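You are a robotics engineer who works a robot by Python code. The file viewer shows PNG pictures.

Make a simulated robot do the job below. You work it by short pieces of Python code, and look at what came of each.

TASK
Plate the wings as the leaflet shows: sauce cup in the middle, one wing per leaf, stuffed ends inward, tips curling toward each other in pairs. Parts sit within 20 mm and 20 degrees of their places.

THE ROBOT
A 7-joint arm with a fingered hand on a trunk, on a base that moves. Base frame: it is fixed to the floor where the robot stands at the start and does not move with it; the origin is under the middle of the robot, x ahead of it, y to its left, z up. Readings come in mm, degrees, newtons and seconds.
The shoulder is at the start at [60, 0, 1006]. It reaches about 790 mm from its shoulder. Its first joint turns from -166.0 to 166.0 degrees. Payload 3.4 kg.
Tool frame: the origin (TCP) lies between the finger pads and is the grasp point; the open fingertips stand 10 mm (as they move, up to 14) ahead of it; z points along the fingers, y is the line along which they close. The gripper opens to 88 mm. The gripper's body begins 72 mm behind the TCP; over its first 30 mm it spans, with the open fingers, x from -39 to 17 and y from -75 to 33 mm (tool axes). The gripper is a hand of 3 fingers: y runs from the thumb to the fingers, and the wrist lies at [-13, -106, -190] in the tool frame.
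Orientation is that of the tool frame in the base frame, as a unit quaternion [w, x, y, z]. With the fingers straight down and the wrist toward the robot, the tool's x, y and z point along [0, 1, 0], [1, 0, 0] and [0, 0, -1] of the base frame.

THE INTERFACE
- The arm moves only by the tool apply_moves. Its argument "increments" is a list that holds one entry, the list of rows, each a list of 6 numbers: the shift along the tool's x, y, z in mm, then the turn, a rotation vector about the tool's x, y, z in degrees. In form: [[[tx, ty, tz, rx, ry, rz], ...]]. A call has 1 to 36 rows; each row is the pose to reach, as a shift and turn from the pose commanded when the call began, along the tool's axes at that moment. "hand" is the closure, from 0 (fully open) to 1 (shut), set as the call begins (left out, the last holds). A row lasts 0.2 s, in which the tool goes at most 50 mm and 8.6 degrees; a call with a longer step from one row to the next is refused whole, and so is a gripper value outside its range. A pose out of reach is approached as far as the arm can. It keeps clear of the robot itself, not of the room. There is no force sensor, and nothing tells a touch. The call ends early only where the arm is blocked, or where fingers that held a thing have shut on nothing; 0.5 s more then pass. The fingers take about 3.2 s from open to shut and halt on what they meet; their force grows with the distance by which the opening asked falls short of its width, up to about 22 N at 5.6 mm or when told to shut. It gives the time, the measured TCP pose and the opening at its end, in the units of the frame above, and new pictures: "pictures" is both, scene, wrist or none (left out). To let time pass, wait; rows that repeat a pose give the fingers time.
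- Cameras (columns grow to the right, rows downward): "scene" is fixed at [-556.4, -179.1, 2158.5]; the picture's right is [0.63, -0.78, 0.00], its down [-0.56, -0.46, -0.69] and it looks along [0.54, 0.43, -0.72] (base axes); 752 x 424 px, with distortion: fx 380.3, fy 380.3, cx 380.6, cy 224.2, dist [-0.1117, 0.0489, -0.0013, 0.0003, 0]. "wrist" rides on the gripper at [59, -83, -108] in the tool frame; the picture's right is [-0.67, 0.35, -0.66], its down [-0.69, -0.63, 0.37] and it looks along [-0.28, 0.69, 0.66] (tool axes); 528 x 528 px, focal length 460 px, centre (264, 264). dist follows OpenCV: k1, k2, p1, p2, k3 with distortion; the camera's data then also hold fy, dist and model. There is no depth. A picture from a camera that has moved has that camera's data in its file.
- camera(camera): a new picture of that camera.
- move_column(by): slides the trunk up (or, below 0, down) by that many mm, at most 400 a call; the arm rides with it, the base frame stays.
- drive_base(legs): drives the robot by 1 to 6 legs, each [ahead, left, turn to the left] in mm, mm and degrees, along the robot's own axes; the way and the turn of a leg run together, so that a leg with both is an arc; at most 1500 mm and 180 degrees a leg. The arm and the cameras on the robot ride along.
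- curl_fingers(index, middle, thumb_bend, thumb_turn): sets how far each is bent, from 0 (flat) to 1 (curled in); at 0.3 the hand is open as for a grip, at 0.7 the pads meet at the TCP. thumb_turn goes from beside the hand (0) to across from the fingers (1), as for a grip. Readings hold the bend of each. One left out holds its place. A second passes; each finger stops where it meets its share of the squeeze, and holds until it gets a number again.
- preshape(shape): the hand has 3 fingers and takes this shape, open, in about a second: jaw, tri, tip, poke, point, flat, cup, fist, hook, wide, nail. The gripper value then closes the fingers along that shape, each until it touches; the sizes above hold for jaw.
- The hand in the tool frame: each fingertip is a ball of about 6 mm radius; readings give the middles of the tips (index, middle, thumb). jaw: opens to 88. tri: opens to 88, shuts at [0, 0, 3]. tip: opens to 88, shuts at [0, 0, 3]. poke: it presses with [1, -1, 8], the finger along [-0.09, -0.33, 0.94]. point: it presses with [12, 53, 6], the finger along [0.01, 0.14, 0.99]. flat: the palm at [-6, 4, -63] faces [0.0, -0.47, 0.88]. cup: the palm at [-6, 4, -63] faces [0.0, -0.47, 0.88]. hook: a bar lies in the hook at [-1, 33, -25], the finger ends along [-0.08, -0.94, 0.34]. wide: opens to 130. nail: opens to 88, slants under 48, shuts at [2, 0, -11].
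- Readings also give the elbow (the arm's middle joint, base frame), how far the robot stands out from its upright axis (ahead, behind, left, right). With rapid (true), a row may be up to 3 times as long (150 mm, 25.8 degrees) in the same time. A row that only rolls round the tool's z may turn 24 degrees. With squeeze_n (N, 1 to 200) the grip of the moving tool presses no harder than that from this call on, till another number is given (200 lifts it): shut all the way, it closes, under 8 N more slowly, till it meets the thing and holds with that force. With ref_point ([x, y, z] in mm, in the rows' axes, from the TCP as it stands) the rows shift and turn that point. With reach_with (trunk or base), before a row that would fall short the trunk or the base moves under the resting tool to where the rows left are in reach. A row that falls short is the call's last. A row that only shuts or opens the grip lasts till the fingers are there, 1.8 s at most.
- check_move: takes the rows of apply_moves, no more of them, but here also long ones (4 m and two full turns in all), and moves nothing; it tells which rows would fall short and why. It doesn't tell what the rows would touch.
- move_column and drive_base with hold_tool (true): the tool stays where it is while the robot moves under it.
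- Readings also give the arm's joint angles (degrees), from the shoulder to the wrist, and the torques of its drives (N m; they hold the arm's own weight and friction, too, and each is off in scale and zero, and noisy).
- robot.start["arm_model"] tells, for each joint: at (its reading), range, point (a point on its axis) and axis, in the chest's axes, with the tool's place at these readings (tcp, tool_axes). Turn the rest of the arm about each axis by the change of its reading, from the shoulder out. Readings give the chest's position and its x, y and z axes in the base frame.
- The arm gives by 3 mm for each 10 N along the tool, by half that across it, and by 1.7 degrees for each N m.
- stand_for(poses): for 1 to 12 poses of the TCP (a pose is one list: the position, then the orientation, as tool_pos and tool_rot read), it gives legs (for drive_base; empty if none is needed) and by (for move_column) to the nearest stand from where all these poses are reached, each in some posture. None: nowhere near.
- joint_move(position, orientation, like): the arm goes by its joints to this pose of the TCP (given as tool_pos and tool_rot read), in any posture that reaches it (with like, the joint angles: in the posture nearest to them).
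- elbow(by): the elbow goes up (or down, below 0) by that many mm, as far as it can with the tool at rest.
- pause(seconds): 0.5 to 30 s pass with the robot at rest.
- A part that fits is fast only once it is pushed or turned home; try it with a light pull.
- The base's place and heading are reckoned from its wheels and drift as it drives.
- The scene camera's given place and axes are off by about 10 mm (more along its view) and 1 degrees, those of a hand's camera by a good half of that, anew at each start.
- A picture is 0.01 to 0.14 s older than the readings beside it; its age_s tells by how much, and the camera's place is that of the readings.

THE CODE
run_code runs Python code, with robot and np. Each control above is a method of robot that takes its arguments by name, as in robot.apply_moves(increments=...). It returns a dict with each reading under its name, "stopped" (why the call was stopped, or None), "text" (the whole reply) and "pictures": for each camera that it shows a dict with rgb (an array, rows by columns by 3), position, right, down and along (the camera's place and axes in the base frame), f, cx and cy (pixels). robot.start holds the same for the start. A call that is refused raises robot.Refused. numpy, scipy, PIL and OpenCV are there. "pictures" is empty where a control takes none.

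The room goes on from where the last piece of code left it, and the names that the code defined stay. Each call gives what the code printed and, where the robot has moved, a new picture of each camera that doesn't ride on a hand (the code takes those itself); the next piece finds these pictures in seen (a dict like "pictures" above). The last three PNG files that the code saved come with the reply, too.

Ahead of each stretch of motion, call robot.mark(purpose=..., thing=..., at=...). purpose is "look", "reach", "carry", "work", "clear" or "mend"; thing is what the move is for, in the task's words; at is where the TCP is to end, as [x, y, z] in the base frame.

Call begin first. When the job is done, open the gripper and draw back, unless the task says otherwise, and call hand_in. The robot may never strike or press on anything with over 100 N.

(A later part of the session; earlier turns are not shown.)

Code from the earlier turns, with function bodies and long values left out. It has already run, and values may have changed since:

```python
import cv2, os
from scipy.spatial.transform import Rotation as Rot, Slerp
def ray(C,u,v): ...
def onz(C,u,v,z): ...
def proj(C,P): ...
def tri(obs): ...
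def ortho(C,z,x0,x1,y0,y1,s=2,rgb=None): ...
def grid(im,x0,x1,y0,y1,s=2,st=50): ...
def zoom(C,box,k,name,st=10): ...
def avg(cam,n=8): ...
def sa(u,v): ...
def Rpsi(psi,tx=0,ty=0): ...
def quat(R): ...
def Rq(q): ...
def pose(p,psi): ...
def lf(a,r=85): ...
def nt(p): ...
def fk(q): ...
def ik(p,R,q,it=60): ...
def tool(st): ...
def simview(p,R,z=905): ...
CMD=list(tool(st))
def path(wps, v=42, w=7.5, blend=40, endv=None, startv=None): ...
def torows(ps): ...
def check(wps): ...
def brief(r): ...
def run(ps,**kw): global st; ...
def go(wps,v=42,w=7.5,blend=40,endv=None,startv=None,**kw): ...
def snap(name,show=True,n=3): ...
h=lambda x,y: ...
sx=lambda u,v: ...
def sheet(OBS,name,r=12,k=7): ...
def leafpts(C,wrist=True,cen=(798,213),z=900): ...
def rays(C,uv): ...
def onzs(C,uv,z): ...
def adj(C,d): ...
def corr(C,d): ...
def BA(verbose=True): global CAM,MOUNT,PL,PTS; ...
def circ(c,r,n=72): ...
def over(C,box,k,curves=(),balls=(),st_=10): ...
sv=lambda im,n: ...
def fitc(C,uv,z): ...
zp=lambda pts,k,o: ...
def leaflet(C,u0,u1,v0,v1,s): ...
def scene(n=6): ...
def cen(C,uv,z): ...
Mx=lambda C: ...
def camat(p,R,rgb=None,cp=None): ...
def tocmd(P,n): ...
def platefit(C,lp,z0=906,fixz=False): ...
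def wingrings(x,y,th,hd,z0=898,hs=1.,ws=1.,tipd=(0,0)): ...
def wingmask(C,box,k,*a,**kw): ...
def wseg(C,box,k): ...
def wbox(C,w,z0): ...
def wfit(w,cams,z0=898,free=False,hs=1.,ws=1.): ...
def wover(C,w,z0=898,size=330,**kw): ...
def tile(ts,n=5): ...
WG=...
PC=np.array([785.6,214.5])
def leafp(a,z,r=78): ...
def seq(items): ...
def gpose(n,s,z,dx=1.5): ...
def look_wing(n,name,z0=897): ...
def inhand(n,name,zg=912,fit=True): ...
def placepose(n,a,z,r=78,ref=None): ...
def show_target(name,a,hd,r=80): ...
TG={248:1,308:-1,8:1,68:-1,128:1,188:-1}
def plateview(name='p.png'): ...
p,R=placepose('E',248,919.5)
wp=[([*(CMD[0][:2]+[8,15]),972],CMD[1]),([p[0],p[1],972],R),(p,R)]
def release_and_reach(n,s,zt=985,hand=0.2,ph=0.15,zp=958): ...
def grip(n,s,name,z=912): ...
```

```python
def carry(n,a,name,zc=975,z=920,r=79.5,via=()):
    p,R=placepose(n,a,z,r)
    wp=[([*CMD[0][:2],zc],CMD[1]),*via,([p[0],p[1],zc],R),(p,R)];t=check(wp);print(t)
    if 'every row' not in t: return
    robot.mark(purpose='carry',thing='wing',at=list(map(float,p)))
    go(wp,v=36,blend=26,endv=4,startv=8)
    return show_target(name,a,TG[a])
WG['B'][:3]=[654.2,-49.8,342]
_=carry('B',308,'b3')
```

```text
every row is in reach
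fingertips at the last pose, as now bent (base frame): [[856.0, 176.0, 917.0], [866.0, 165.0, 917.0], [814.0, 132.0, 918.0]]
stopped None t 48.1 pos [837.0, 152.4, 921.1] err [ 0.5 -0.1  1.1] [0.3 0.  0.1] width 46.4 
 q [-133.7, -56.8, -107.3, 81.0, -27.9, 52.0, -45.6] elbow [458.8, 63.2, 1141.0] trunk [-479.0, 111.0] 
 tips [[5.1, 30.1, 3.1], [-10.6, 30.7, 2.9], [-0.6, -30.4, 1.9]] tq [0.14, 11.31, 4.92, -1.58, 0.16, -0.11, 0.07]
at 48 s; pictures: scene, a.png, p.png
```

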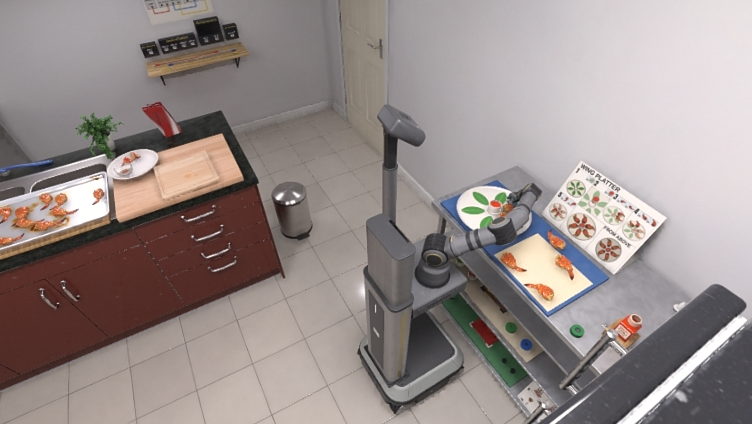

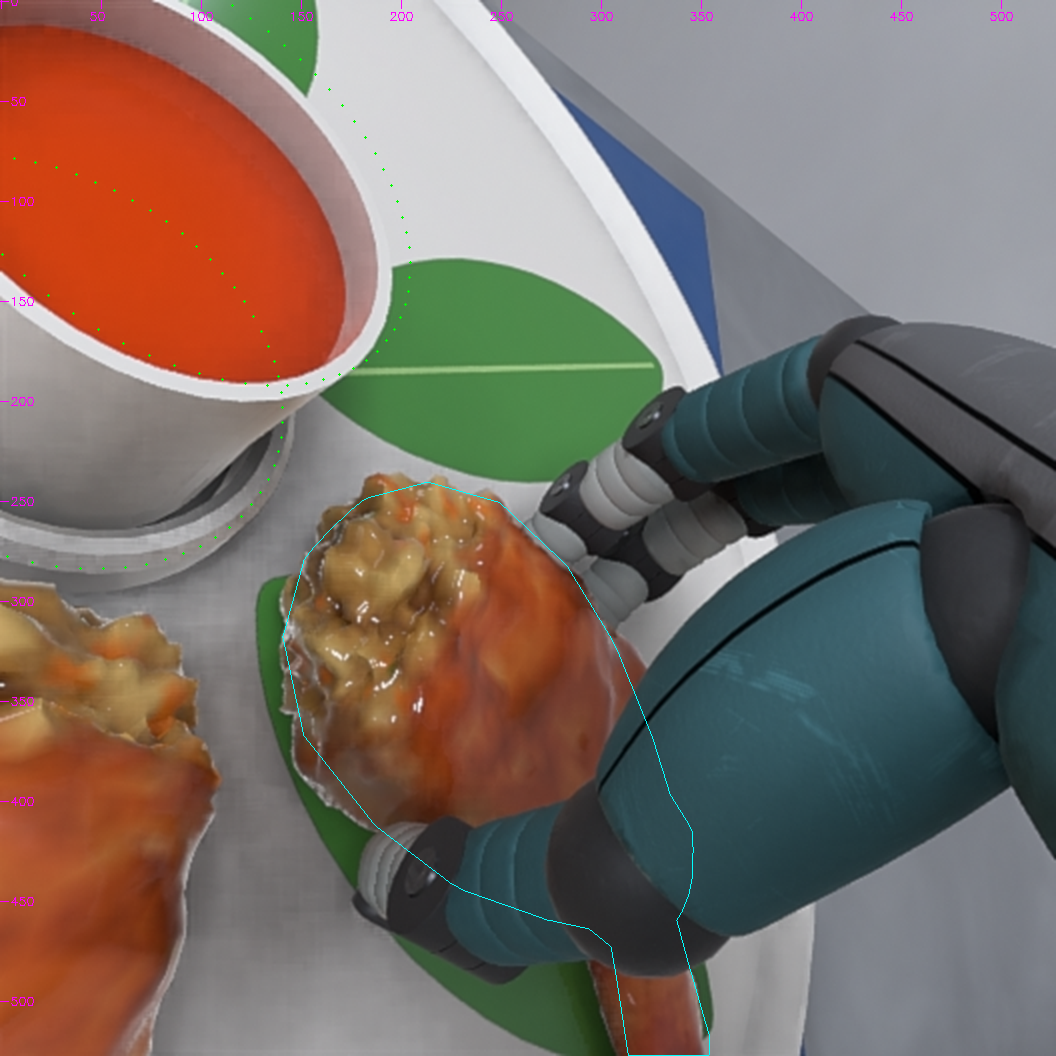

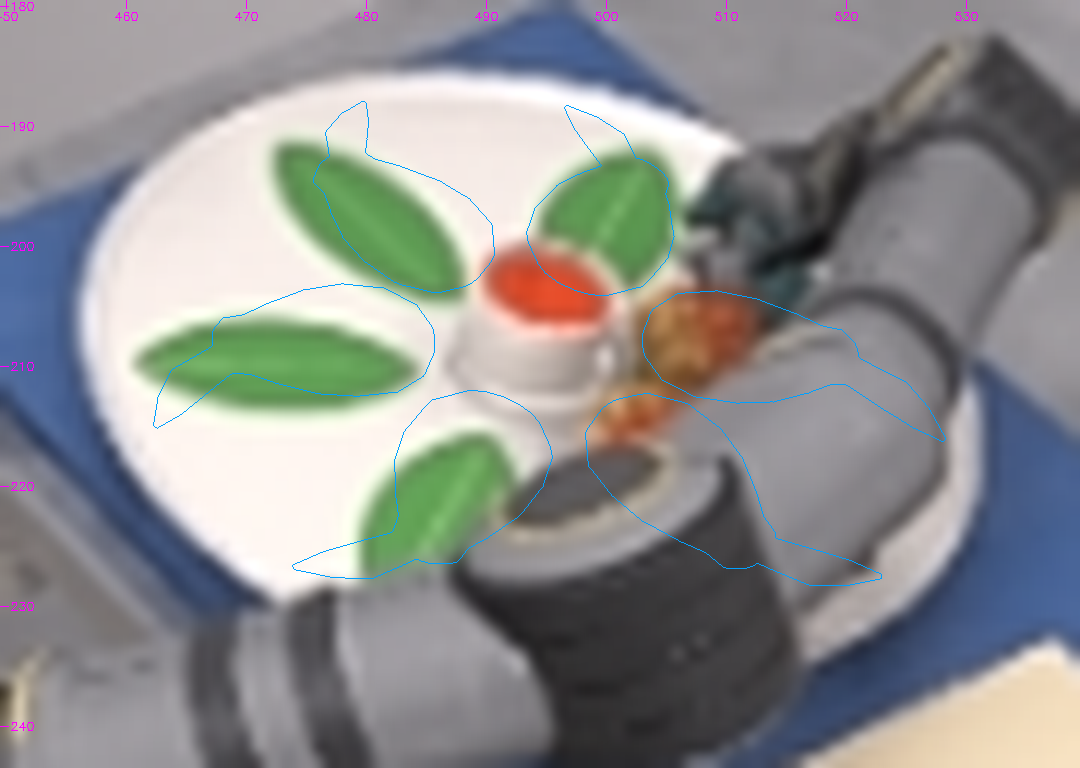

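```python
if release_and_reach('F',-90,hand=.18,ph=.18): x,C,S=look_wing('F','f1');plateview()
```

```text
every row is in reach
fingertips at the last pose, as now bent (base frame): [[532.0, -164.0, 908.0], [528.0, -179.0, 908.0], [472.0, -154.0, 909.0]]
stopped None t 49.2 pos [836.7, 152.3, 920.7] err [ 0.2 -0.2  0.7] [0.3 0.1 0.1] width 72.3 
 q [-133.7, -56.8, -107.3, 81.1, -27.9, 52.0, -45.6] elbow [458.8, 63.2, 1141.0] trunk [-479.0, 111.0] 
 tips [[4.3, 41.4, 2.9], [-9.8, 42.0, 3.1], [0.3, -43.4, 3.5]] tq [-0.32, 11.14, 5.64, -2.16, 0.23, -0.26, 0.08]
stopped None t 52.9 pos [502.0, -161.9, 955.8] err [ 1.6 -1.  -2.2] [ 0.4 -0.3 -0. ] width 72.4 
 q [-60.1, -48.0, -96.7, 97.7, -22.4, 51.0, -45.0] elbow [210.0, 97.2, 1178.6] trunk [-479.0, 111.0] 
 tips [[4.3, 41.4, 2.9], [-9.8, 42.0, 3.1], [0.3, -43.4, 3.5]] tq [-0.45, 8.17, 4.77, -2.28, 0.13, -0.33, 0.03]
fit [ 498.  -164.9   75.6   -1.3    1.2] 0.07 prior [ 498.8 -163.1   75.7    1. ]
at 53 s; pictures: scene, a.png, b.png, p.png
```

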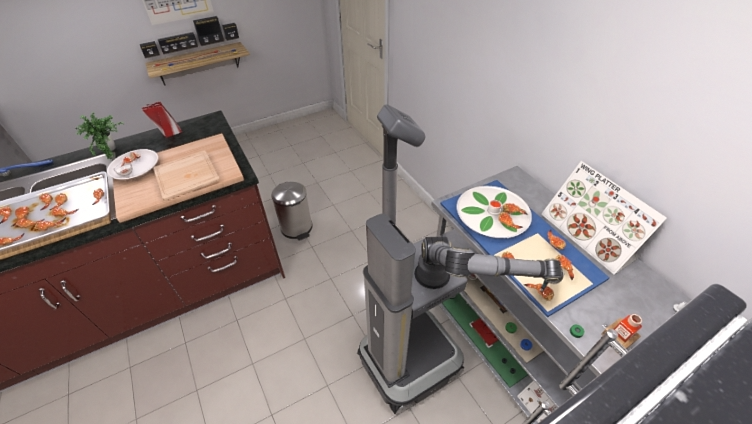

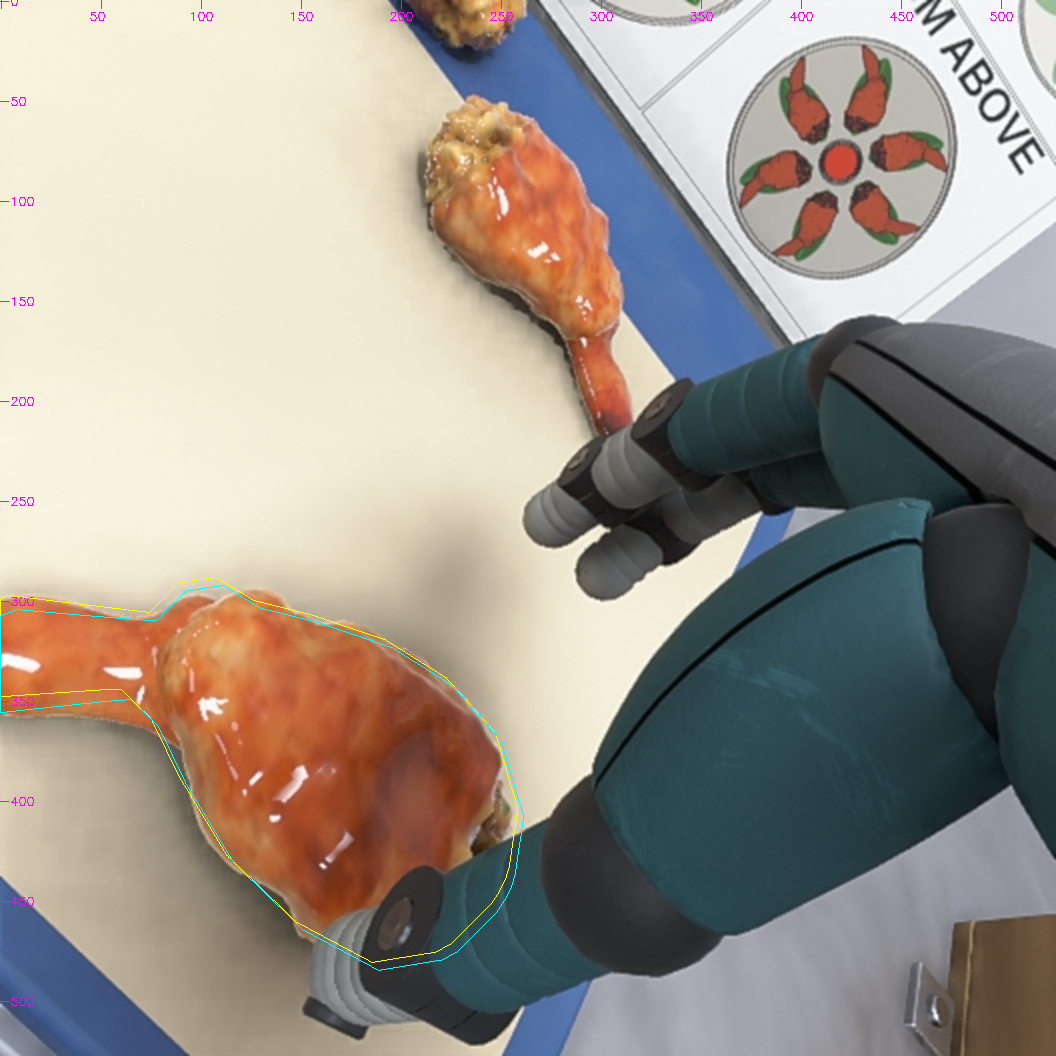

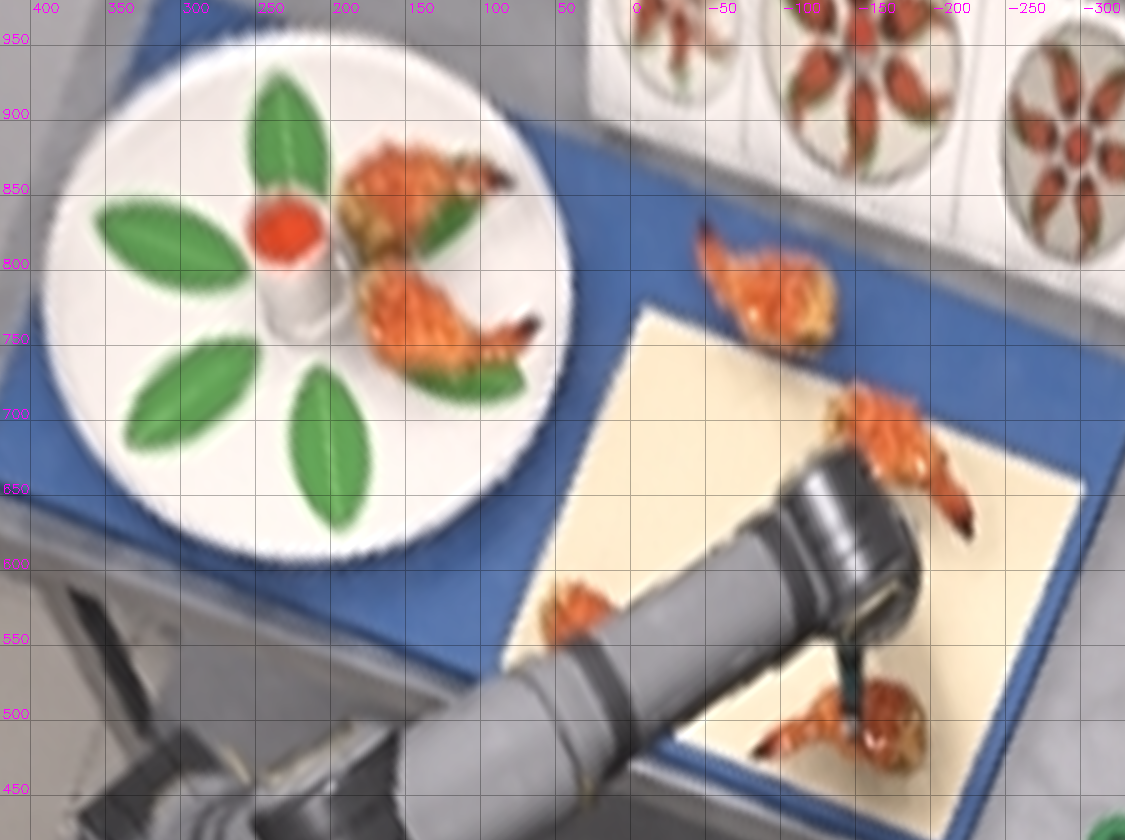

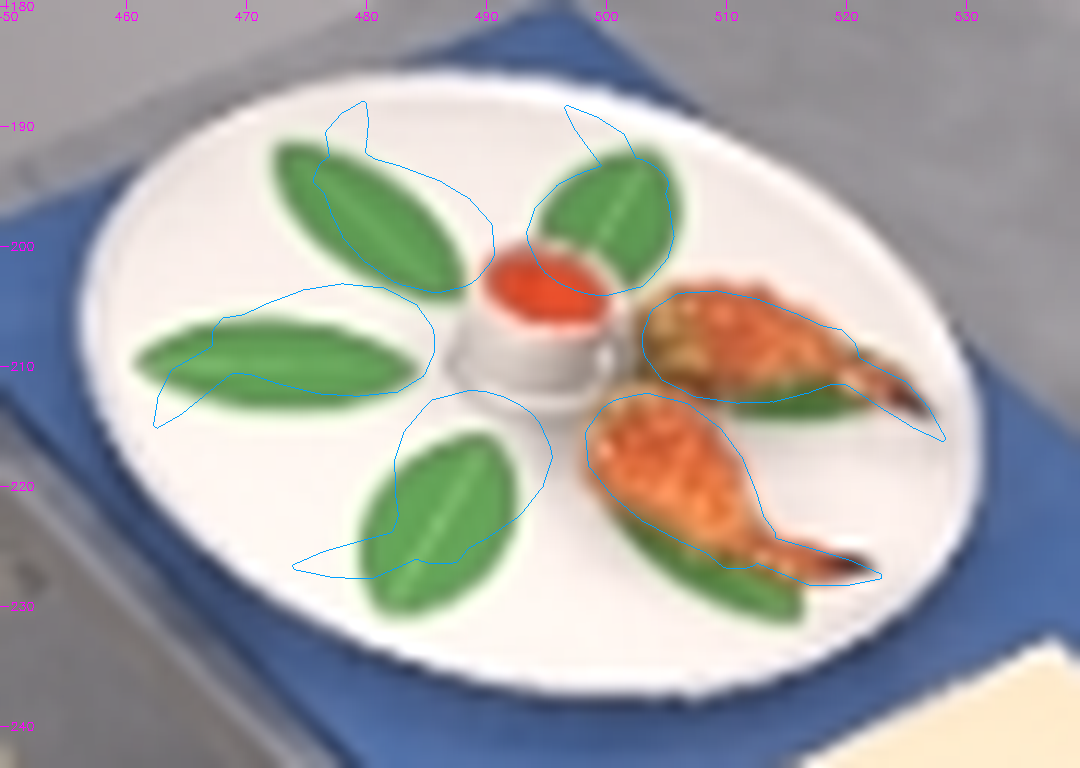

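```python
WG['F'][:3]=[497.5,-164.9,75.7]
x,C,S=grip('F',-90,'f2',z=913)
```

```text
stopped None t 54.1 pos [499.7, -162.8, 911.4] err [ 0.6 -0.1 -1.6] [ 0.4 -0.3 -0.1] width 72.4 
 q [-61.4, -51.1, -101.1, 101.0, -25.2, 45.4, -46.2] elbow [203.9, 87.9, 1163.3] trunk [-479.0, 111.0] 
 tips [[4.3, 41.4, 2.9], [-9.8, 42.0, 3.1], [0.3, -43.4, 3.5]] tq [0.24, 9.28, 5.36, -1.89, 0.28, -0.25, 0.05]
stopped None t 56.0 pos [499.7, -162.8, 911.6] err [ 0.6 -0.1 -1.4] [ 0.4 -0.3 -0.1] width 47.3 
 q [-61.4, -51.1, -101.1, 101.0, -25.2, 45.4, -46.2] elbow [204.4, 89.0, 1162.6] trunk [-479.0, 111.0] 
 tips [[6.4, 27.9, 3.2], [-9.4, 27.5, 3.1], [0.4, -31.9, 2.2]] tq [-0.09, 8.68, 5.4, -2.08, 0.18, -0.21, 0.07]
fit [ 4.945e+02 -1.657e+02  7.610e+01  3.900e+00  3.000e-01] 0.06 prior [ 497.5 -164.9   75.7    1. ]
at 56 s; pictures: scene, f2.png, h.png
```

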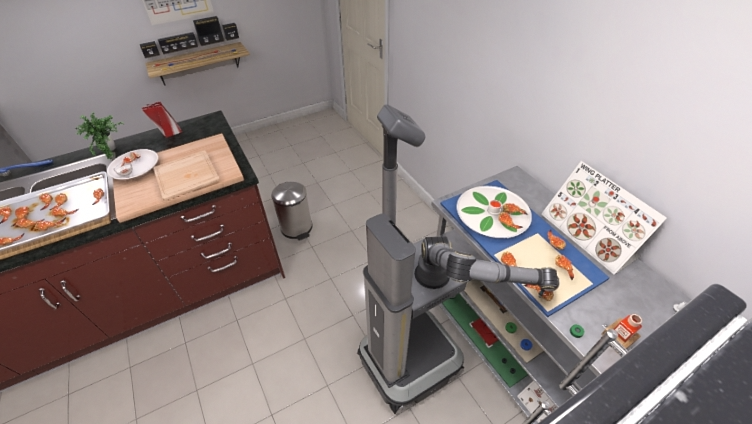

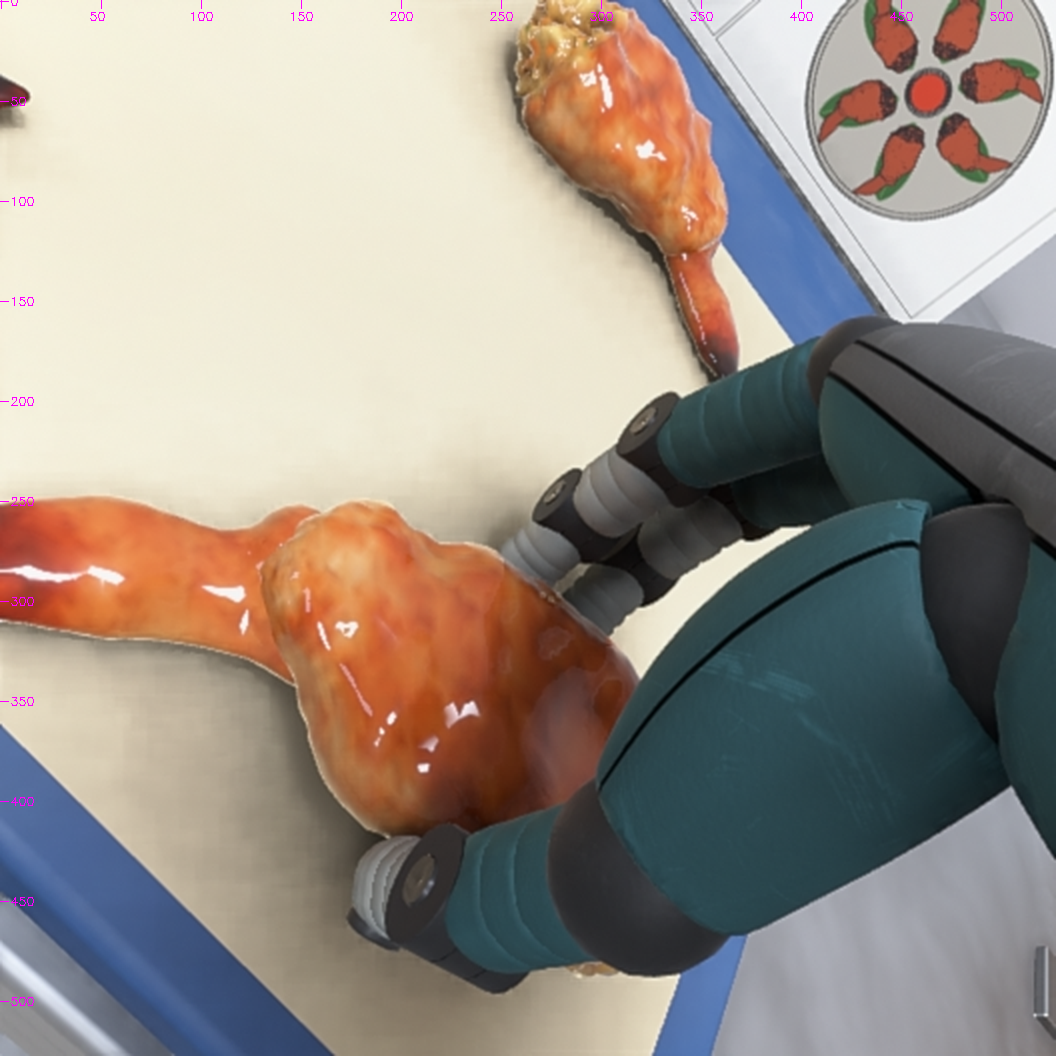

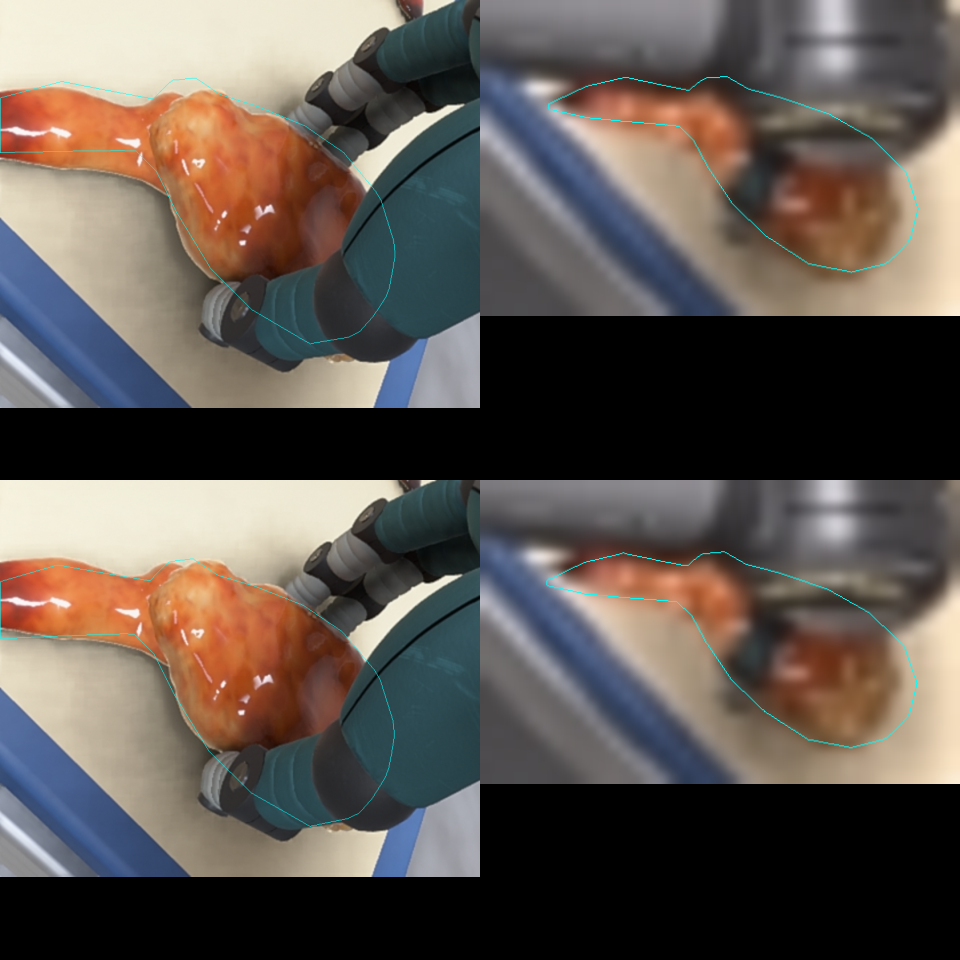

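```python
WG['F'][:3]=[495.3,-164.8,76]
_=carry('F',8,'f3',zc=990,z=920,r=79.5)
```

```text
every row is in reach
fingertips at the last pose, as now bent (base frame): [[877.0, 197.0, 917.0], [863.0, 194.0, 917.0], [863.0, 254.0, 918.0]]
stopped None t 61.0 pos [868.3, 221.7, 923.0] err [ 0.6 -1.1  3. ] [ 0.  -0.1  0.1] width 45.5 
 q [-39.9, 45.3, -21.1, 63.5, -23.3, 72.6, 94.5] elbow [530.6, 312.0, 1168.0] trunk [-479.0, 111.0] 
 tips [[5.1, 27.4, 2.7], [-9.4, 27.5, 3.1], [1.1, -30.5, 2.9]] tq [0.31, -11.08, -1.36, -2.78, -0.38, -0.01, 0.06]
at 61 s; pictures: scene, a.png, p.png
```

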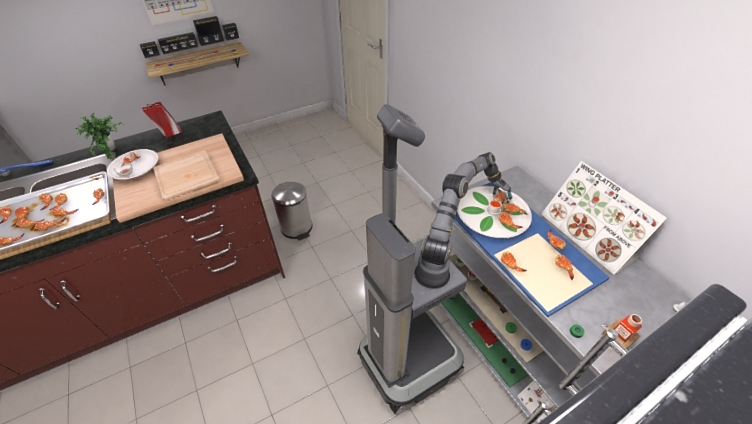

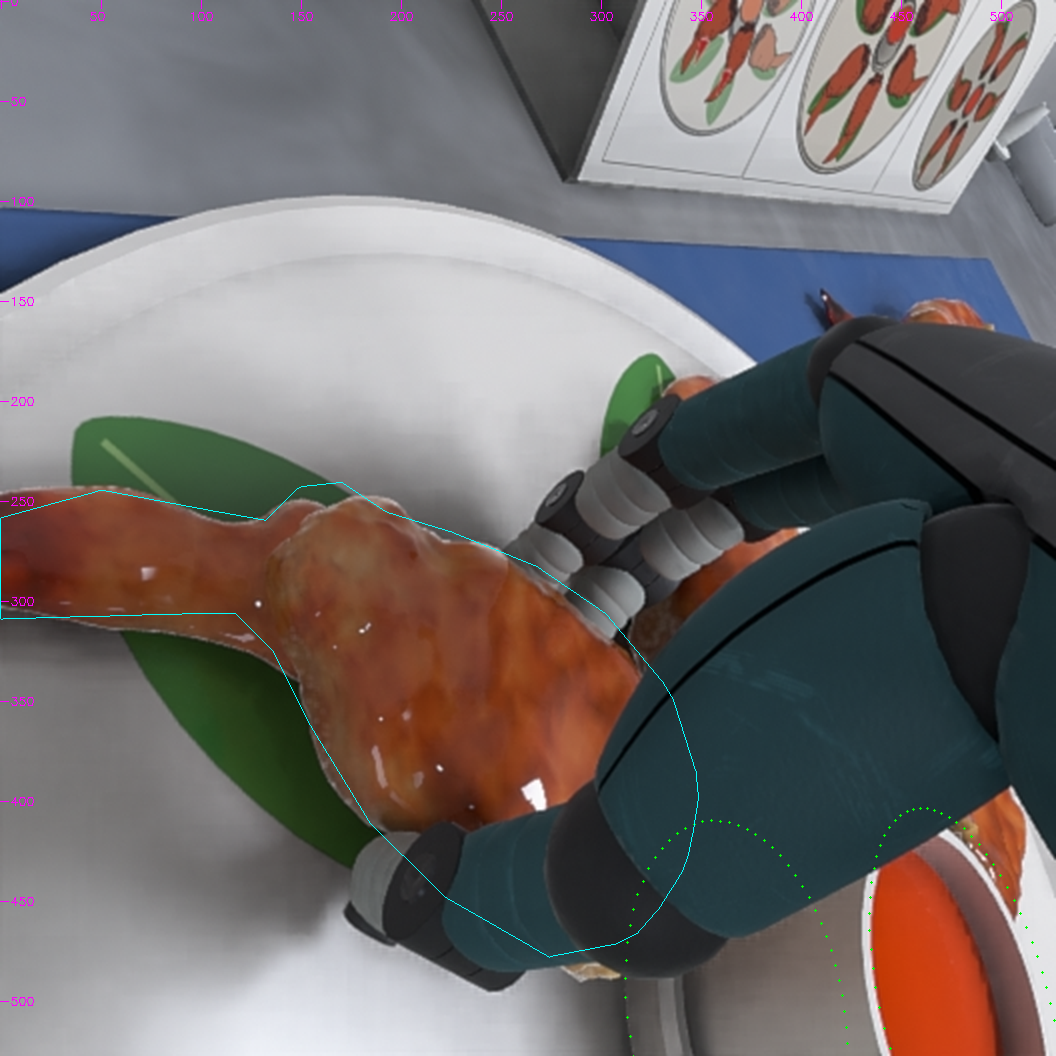

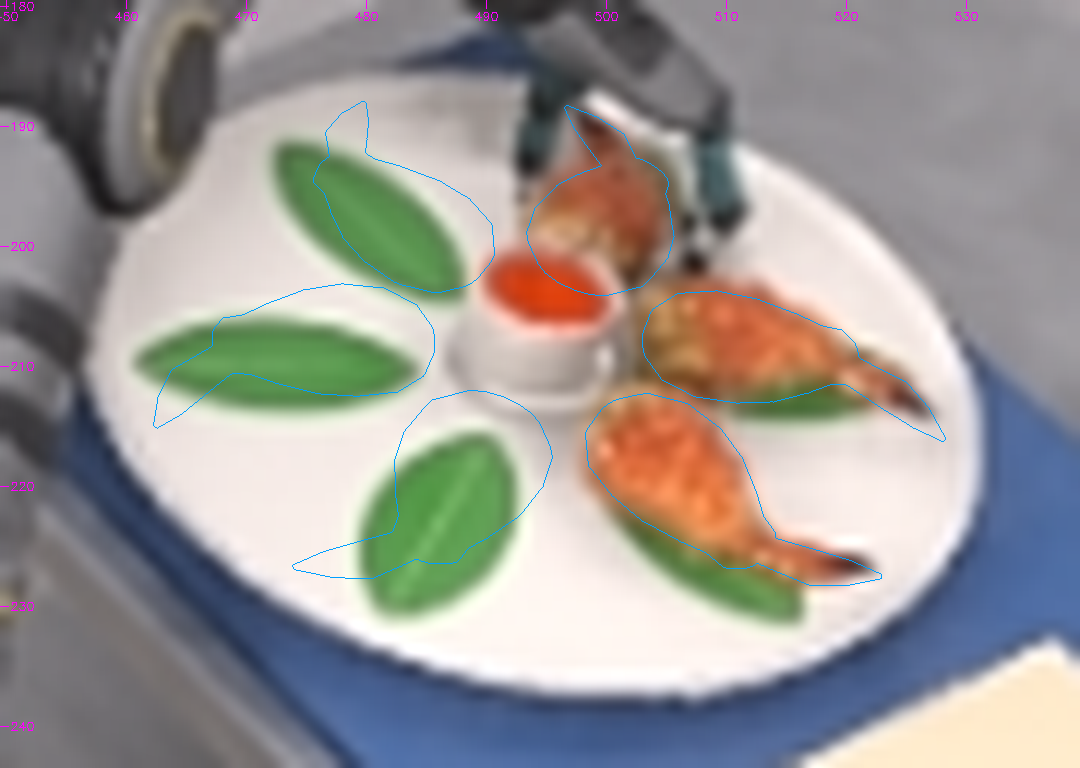

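```python
WG['A'][:3]=[779,-102.5,67]
if release_and_reach('A',-90,hand=.26,ph=.26): x,C,S=look_wing('A','a1');plateview()
```

```text
every row is in reach
fingertips at the last pose, as now bent (base frame): [[808.0, -107.0, 908.0], [804.0, -120.0, 908.0], [753.0, -88.0, 908.0]]
stopped None t 63.0 pos [867.4, 220.7, 920.5] err [-0.3 -2.1  0.5] [ 0.2  0.1 -0. ] width 64.9 
 q [-39.6, 45.1, -21.0, 63.8, -23.1, 72.6, 94.2] elbow [534.9, 311.6, 1164.7] trunk [-479.0, 111.0] 
 tips [[4.6, 37.3, 2.7], [-10.1, 38.9, 2.4], [-0.5, -39.0, 2.5]] tq [-0.1, -12.32, -1.42, -3.19, -0.53, 0.01, 0.04]
stopped None t 66.3 pos [780.7, -101.9, 956.7] err [-0.2 -1.3 -1.3] [ 0.3  0.  -0. ] width 64.9 
 q [26.3, 31.7, 3.6, 76.3, 16.8, 38.3, -30.5] elbow [453.1, 133.3, 1208.0] trunk [-479.0, 111.0] 
 tips [[4.6, 37.3, 2.7], [-10.1, 38.9, 2.4], [-0.5, -39.0, 2.5]] tq [-0.57, -10.65, 0.67, -4.32, 0.07, -0.35, 0.1]
fit [ 779.9 -102.9   67.9   -0.8   -5. ] 0.12 prior [ 779.  -102.5   67.    -1. ]
at 66 s; pictures: scene, a.png, b.png, p.png
```

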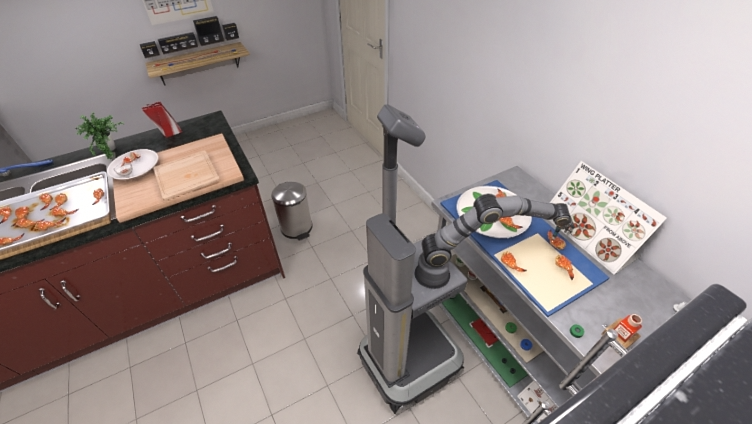

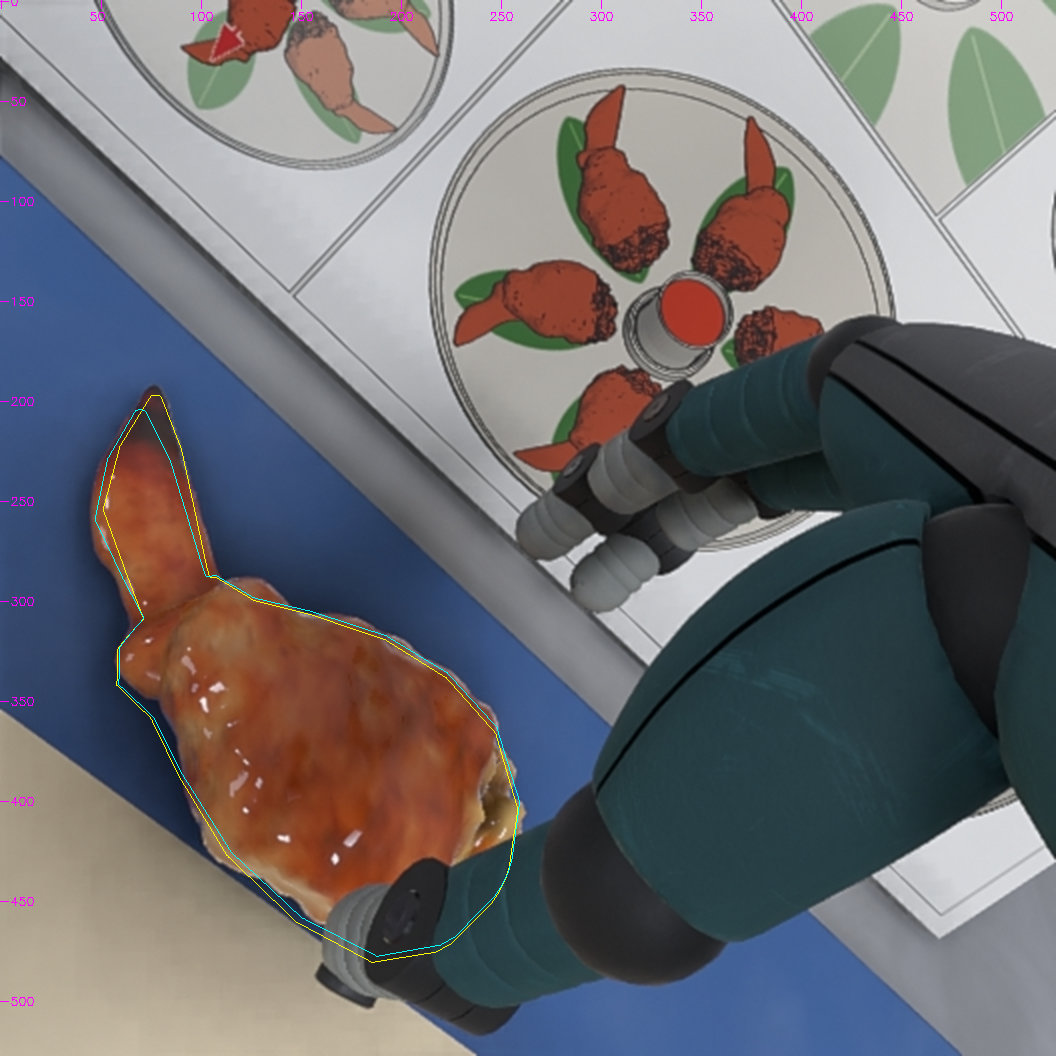

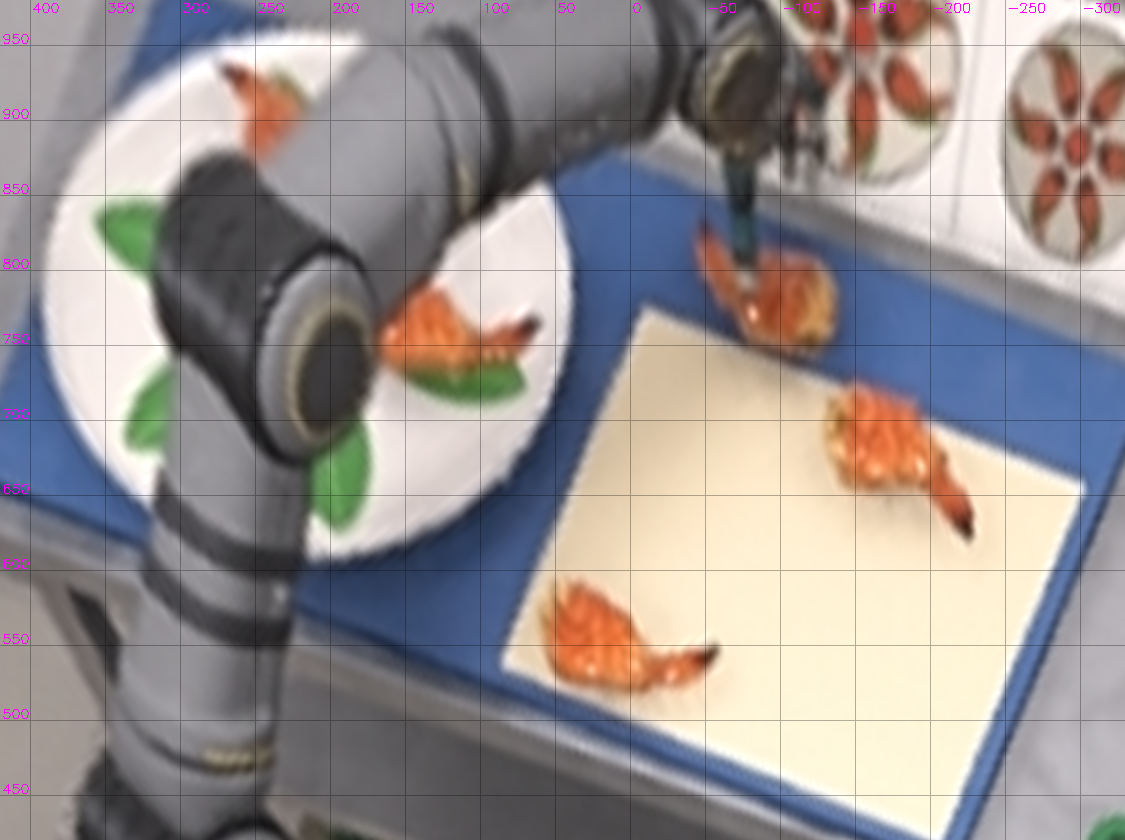

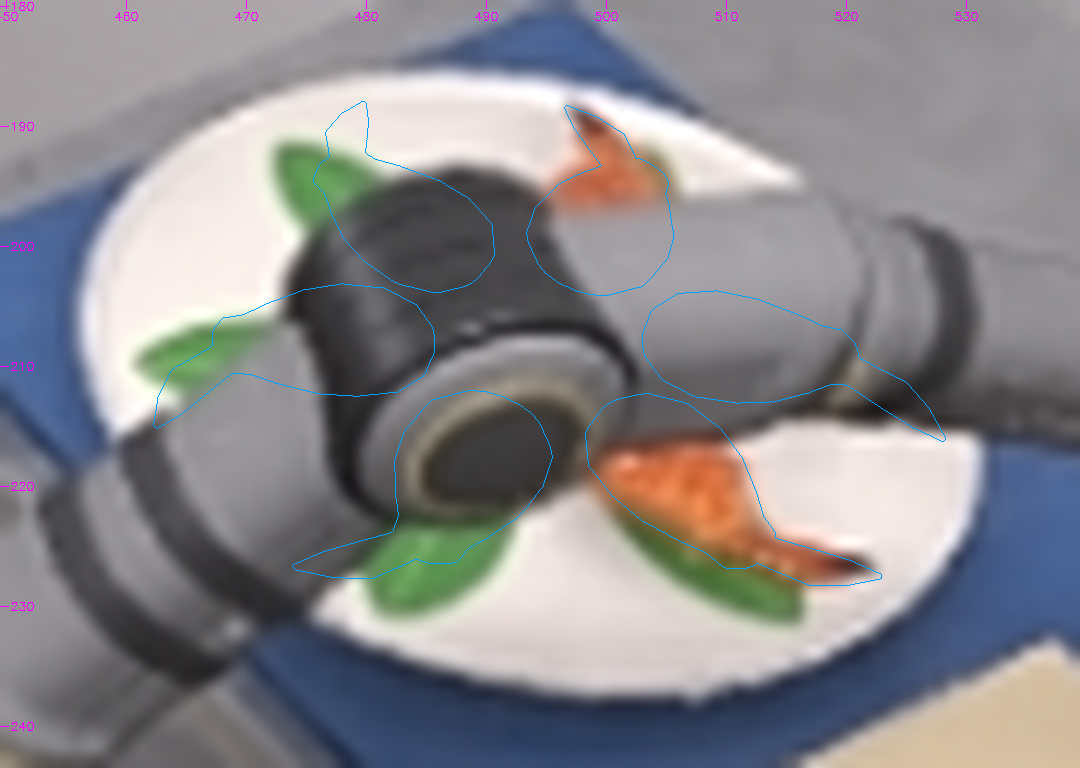

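```python
def grip(n,s,name,z=912,hand=.15):
    p,R=gpose(n,s,z);go([(p,R)],v=18,endv=6,hand=hand);run([(p,R)],hand=1,squeeze_n=10);snap(name);return inhand(n,name,z)
WG['A'][:3]=[779.3,-102.7,67]
x,C,S=grip('A',-90,'a2',z=912)
```

```text
stopped None t 67.5 pos [780.7, -101.2, 910.9] err [-0.5 -0.4 -1.1] [ 0.3  0.  -0. ] width 74.8 
 q [27.5, 34.8, 5.2, 80.2, 18.3, 31.5, -33.5] elbow [457.7, 123.9, 1201.8] trunk [-479.0, 111.0] 
 tips [[4.4, 44.0, 3.6], [-9.6, 43.0, 3.1], [0.7, -44.0, 2.3]] tq [0.3, -11.1, 0.94, -4.01, 0.18, -0.29, 0.01]
stopped None t 69.4 pos [780.5, -101.4, 910.9] err [-0.7 -0.6 -1.1] [ 0.3  0.  -0. ] width 46.2 
 q [27.5, 34.8, 5.2, 80.2, 18.3, 31.5, -33.5] elbow [457.7, 123.9, 1201.8] trunk [-479.0, 111.0] 
 tips [[5.3, 28.7, 3.5], [-10.4, 30.7, 2.6], [-0.4, -29.7, 1.8]] tq [-0.39, -11.33, 0.72, -4.31, 0.15, -0.38, 0.05]
fit [ 7.787e+02 -1.019e+02  6.720e+01 -5.000e-01 -5.800e+00] 0.17 prior [ 779.3 -102.7   67.    -1. ]
at 69 s; pictures: scene, a2.png, h.png
```

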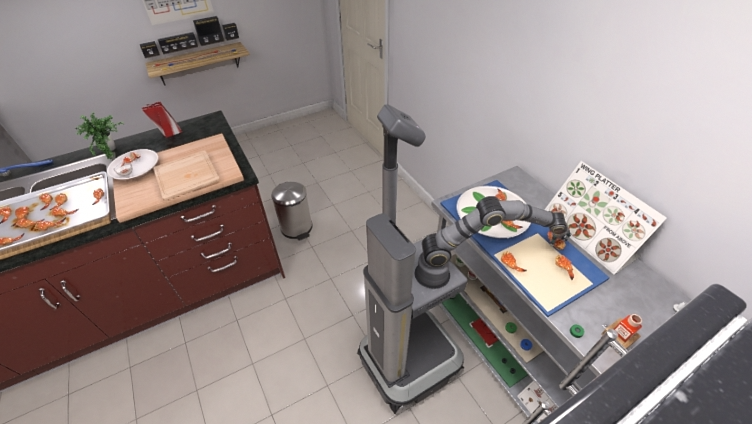

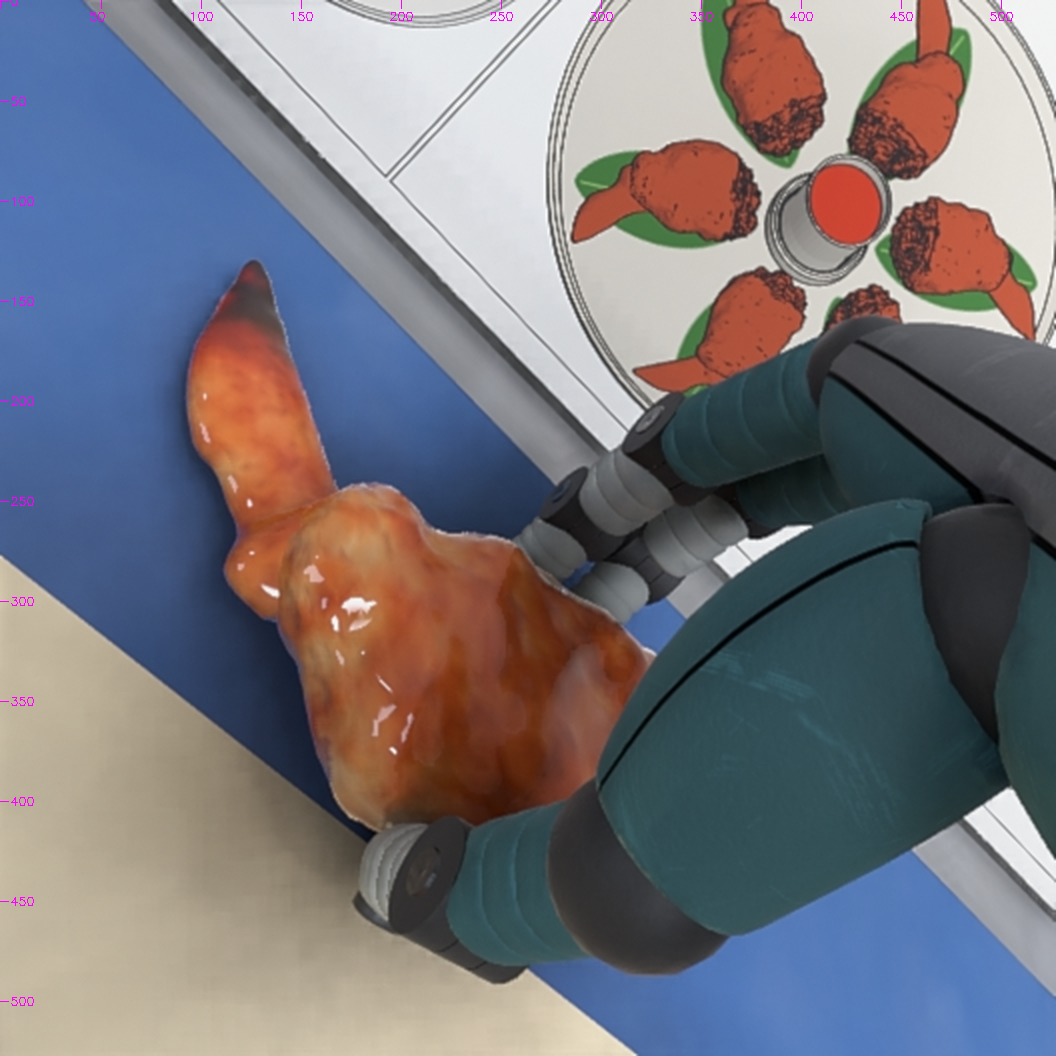

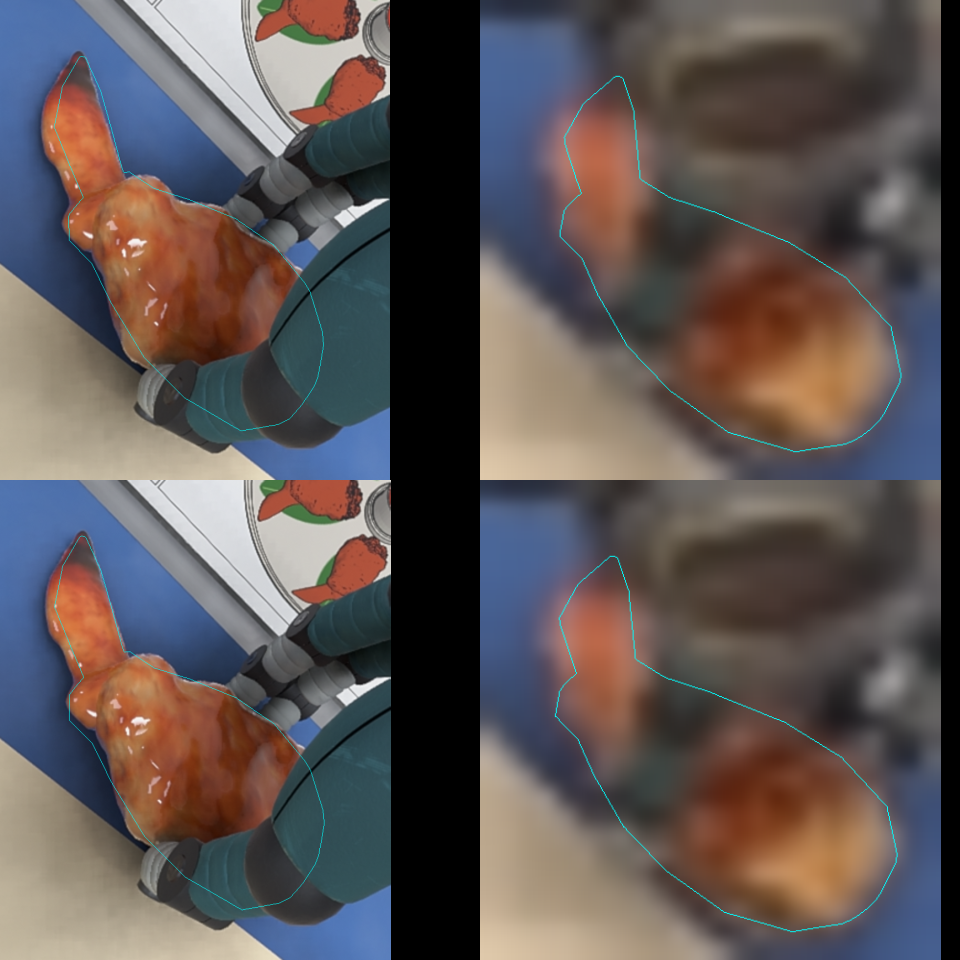

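```python
WG['A'][:3]=[778.7,-101.9,67.2]
_=carry('A',68,'a3',zc=998,z=920,r=79.5)
for it in ([('D',90,128),('C',90,188)],[('D',-90,128),('C',90,188)],[('C',90,188),('D',90,128)]):
    print(it,check(seq(it)))
```

```text
every row is in reach
fingertips at the last pose, as now bent (base frame): [[847.0, 283.0, 918.0], [842.0, 268.0, 918.0], [790.0, 300.0, 919.0]]
stopped None t 73.7 pos [817.0, 289.1, 921.4] err [-0.9 -0.3  1.4] [0.2 0.1 0. ] width 45.1 
 q [-25.2, 15.9, 4.5, 106.2, -39.7, 31.6, 61.3] elbow [437.8, 262.4, 1247.0] trunk [-479.0, 111.0] 
 tips [[5.2, 28.5, 2.9], [-9.8, 29.4, 3.2], [-0.4, -29.7, 1.8]] tq [-0.24, -8.36, 0.24, -3.67, -0.29, -0.33, 0.09]
[('D', 90, 128), ('C', 90, 188)] every row is in reach
fingertips at the last pose, as now bent (base frame): [[718.0, 176.0, 918.0], [703.0, 173.0, 918.0], [704.0, 233.0, 919.0]]
[('D', -90, 128), ('C', 90, 188)] every row is in reach
fingertips at the last pose, as now bent (base frame): [[718.0, 176.0, 918.0], [703.0, 173.0, 918.0], [704.0, 233.0, 919.0]]
[('C', 90, 188), ('D', 90, 128)] every row is in reach
fingertips at the last pose, as now bent (base frame): [[719.0, 254.0, 918.0], [709.0, 265.0, 919.0], [761.0, 294.0, 920.0]]
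at 74 s; pictures: scene, a.png, p.png
```

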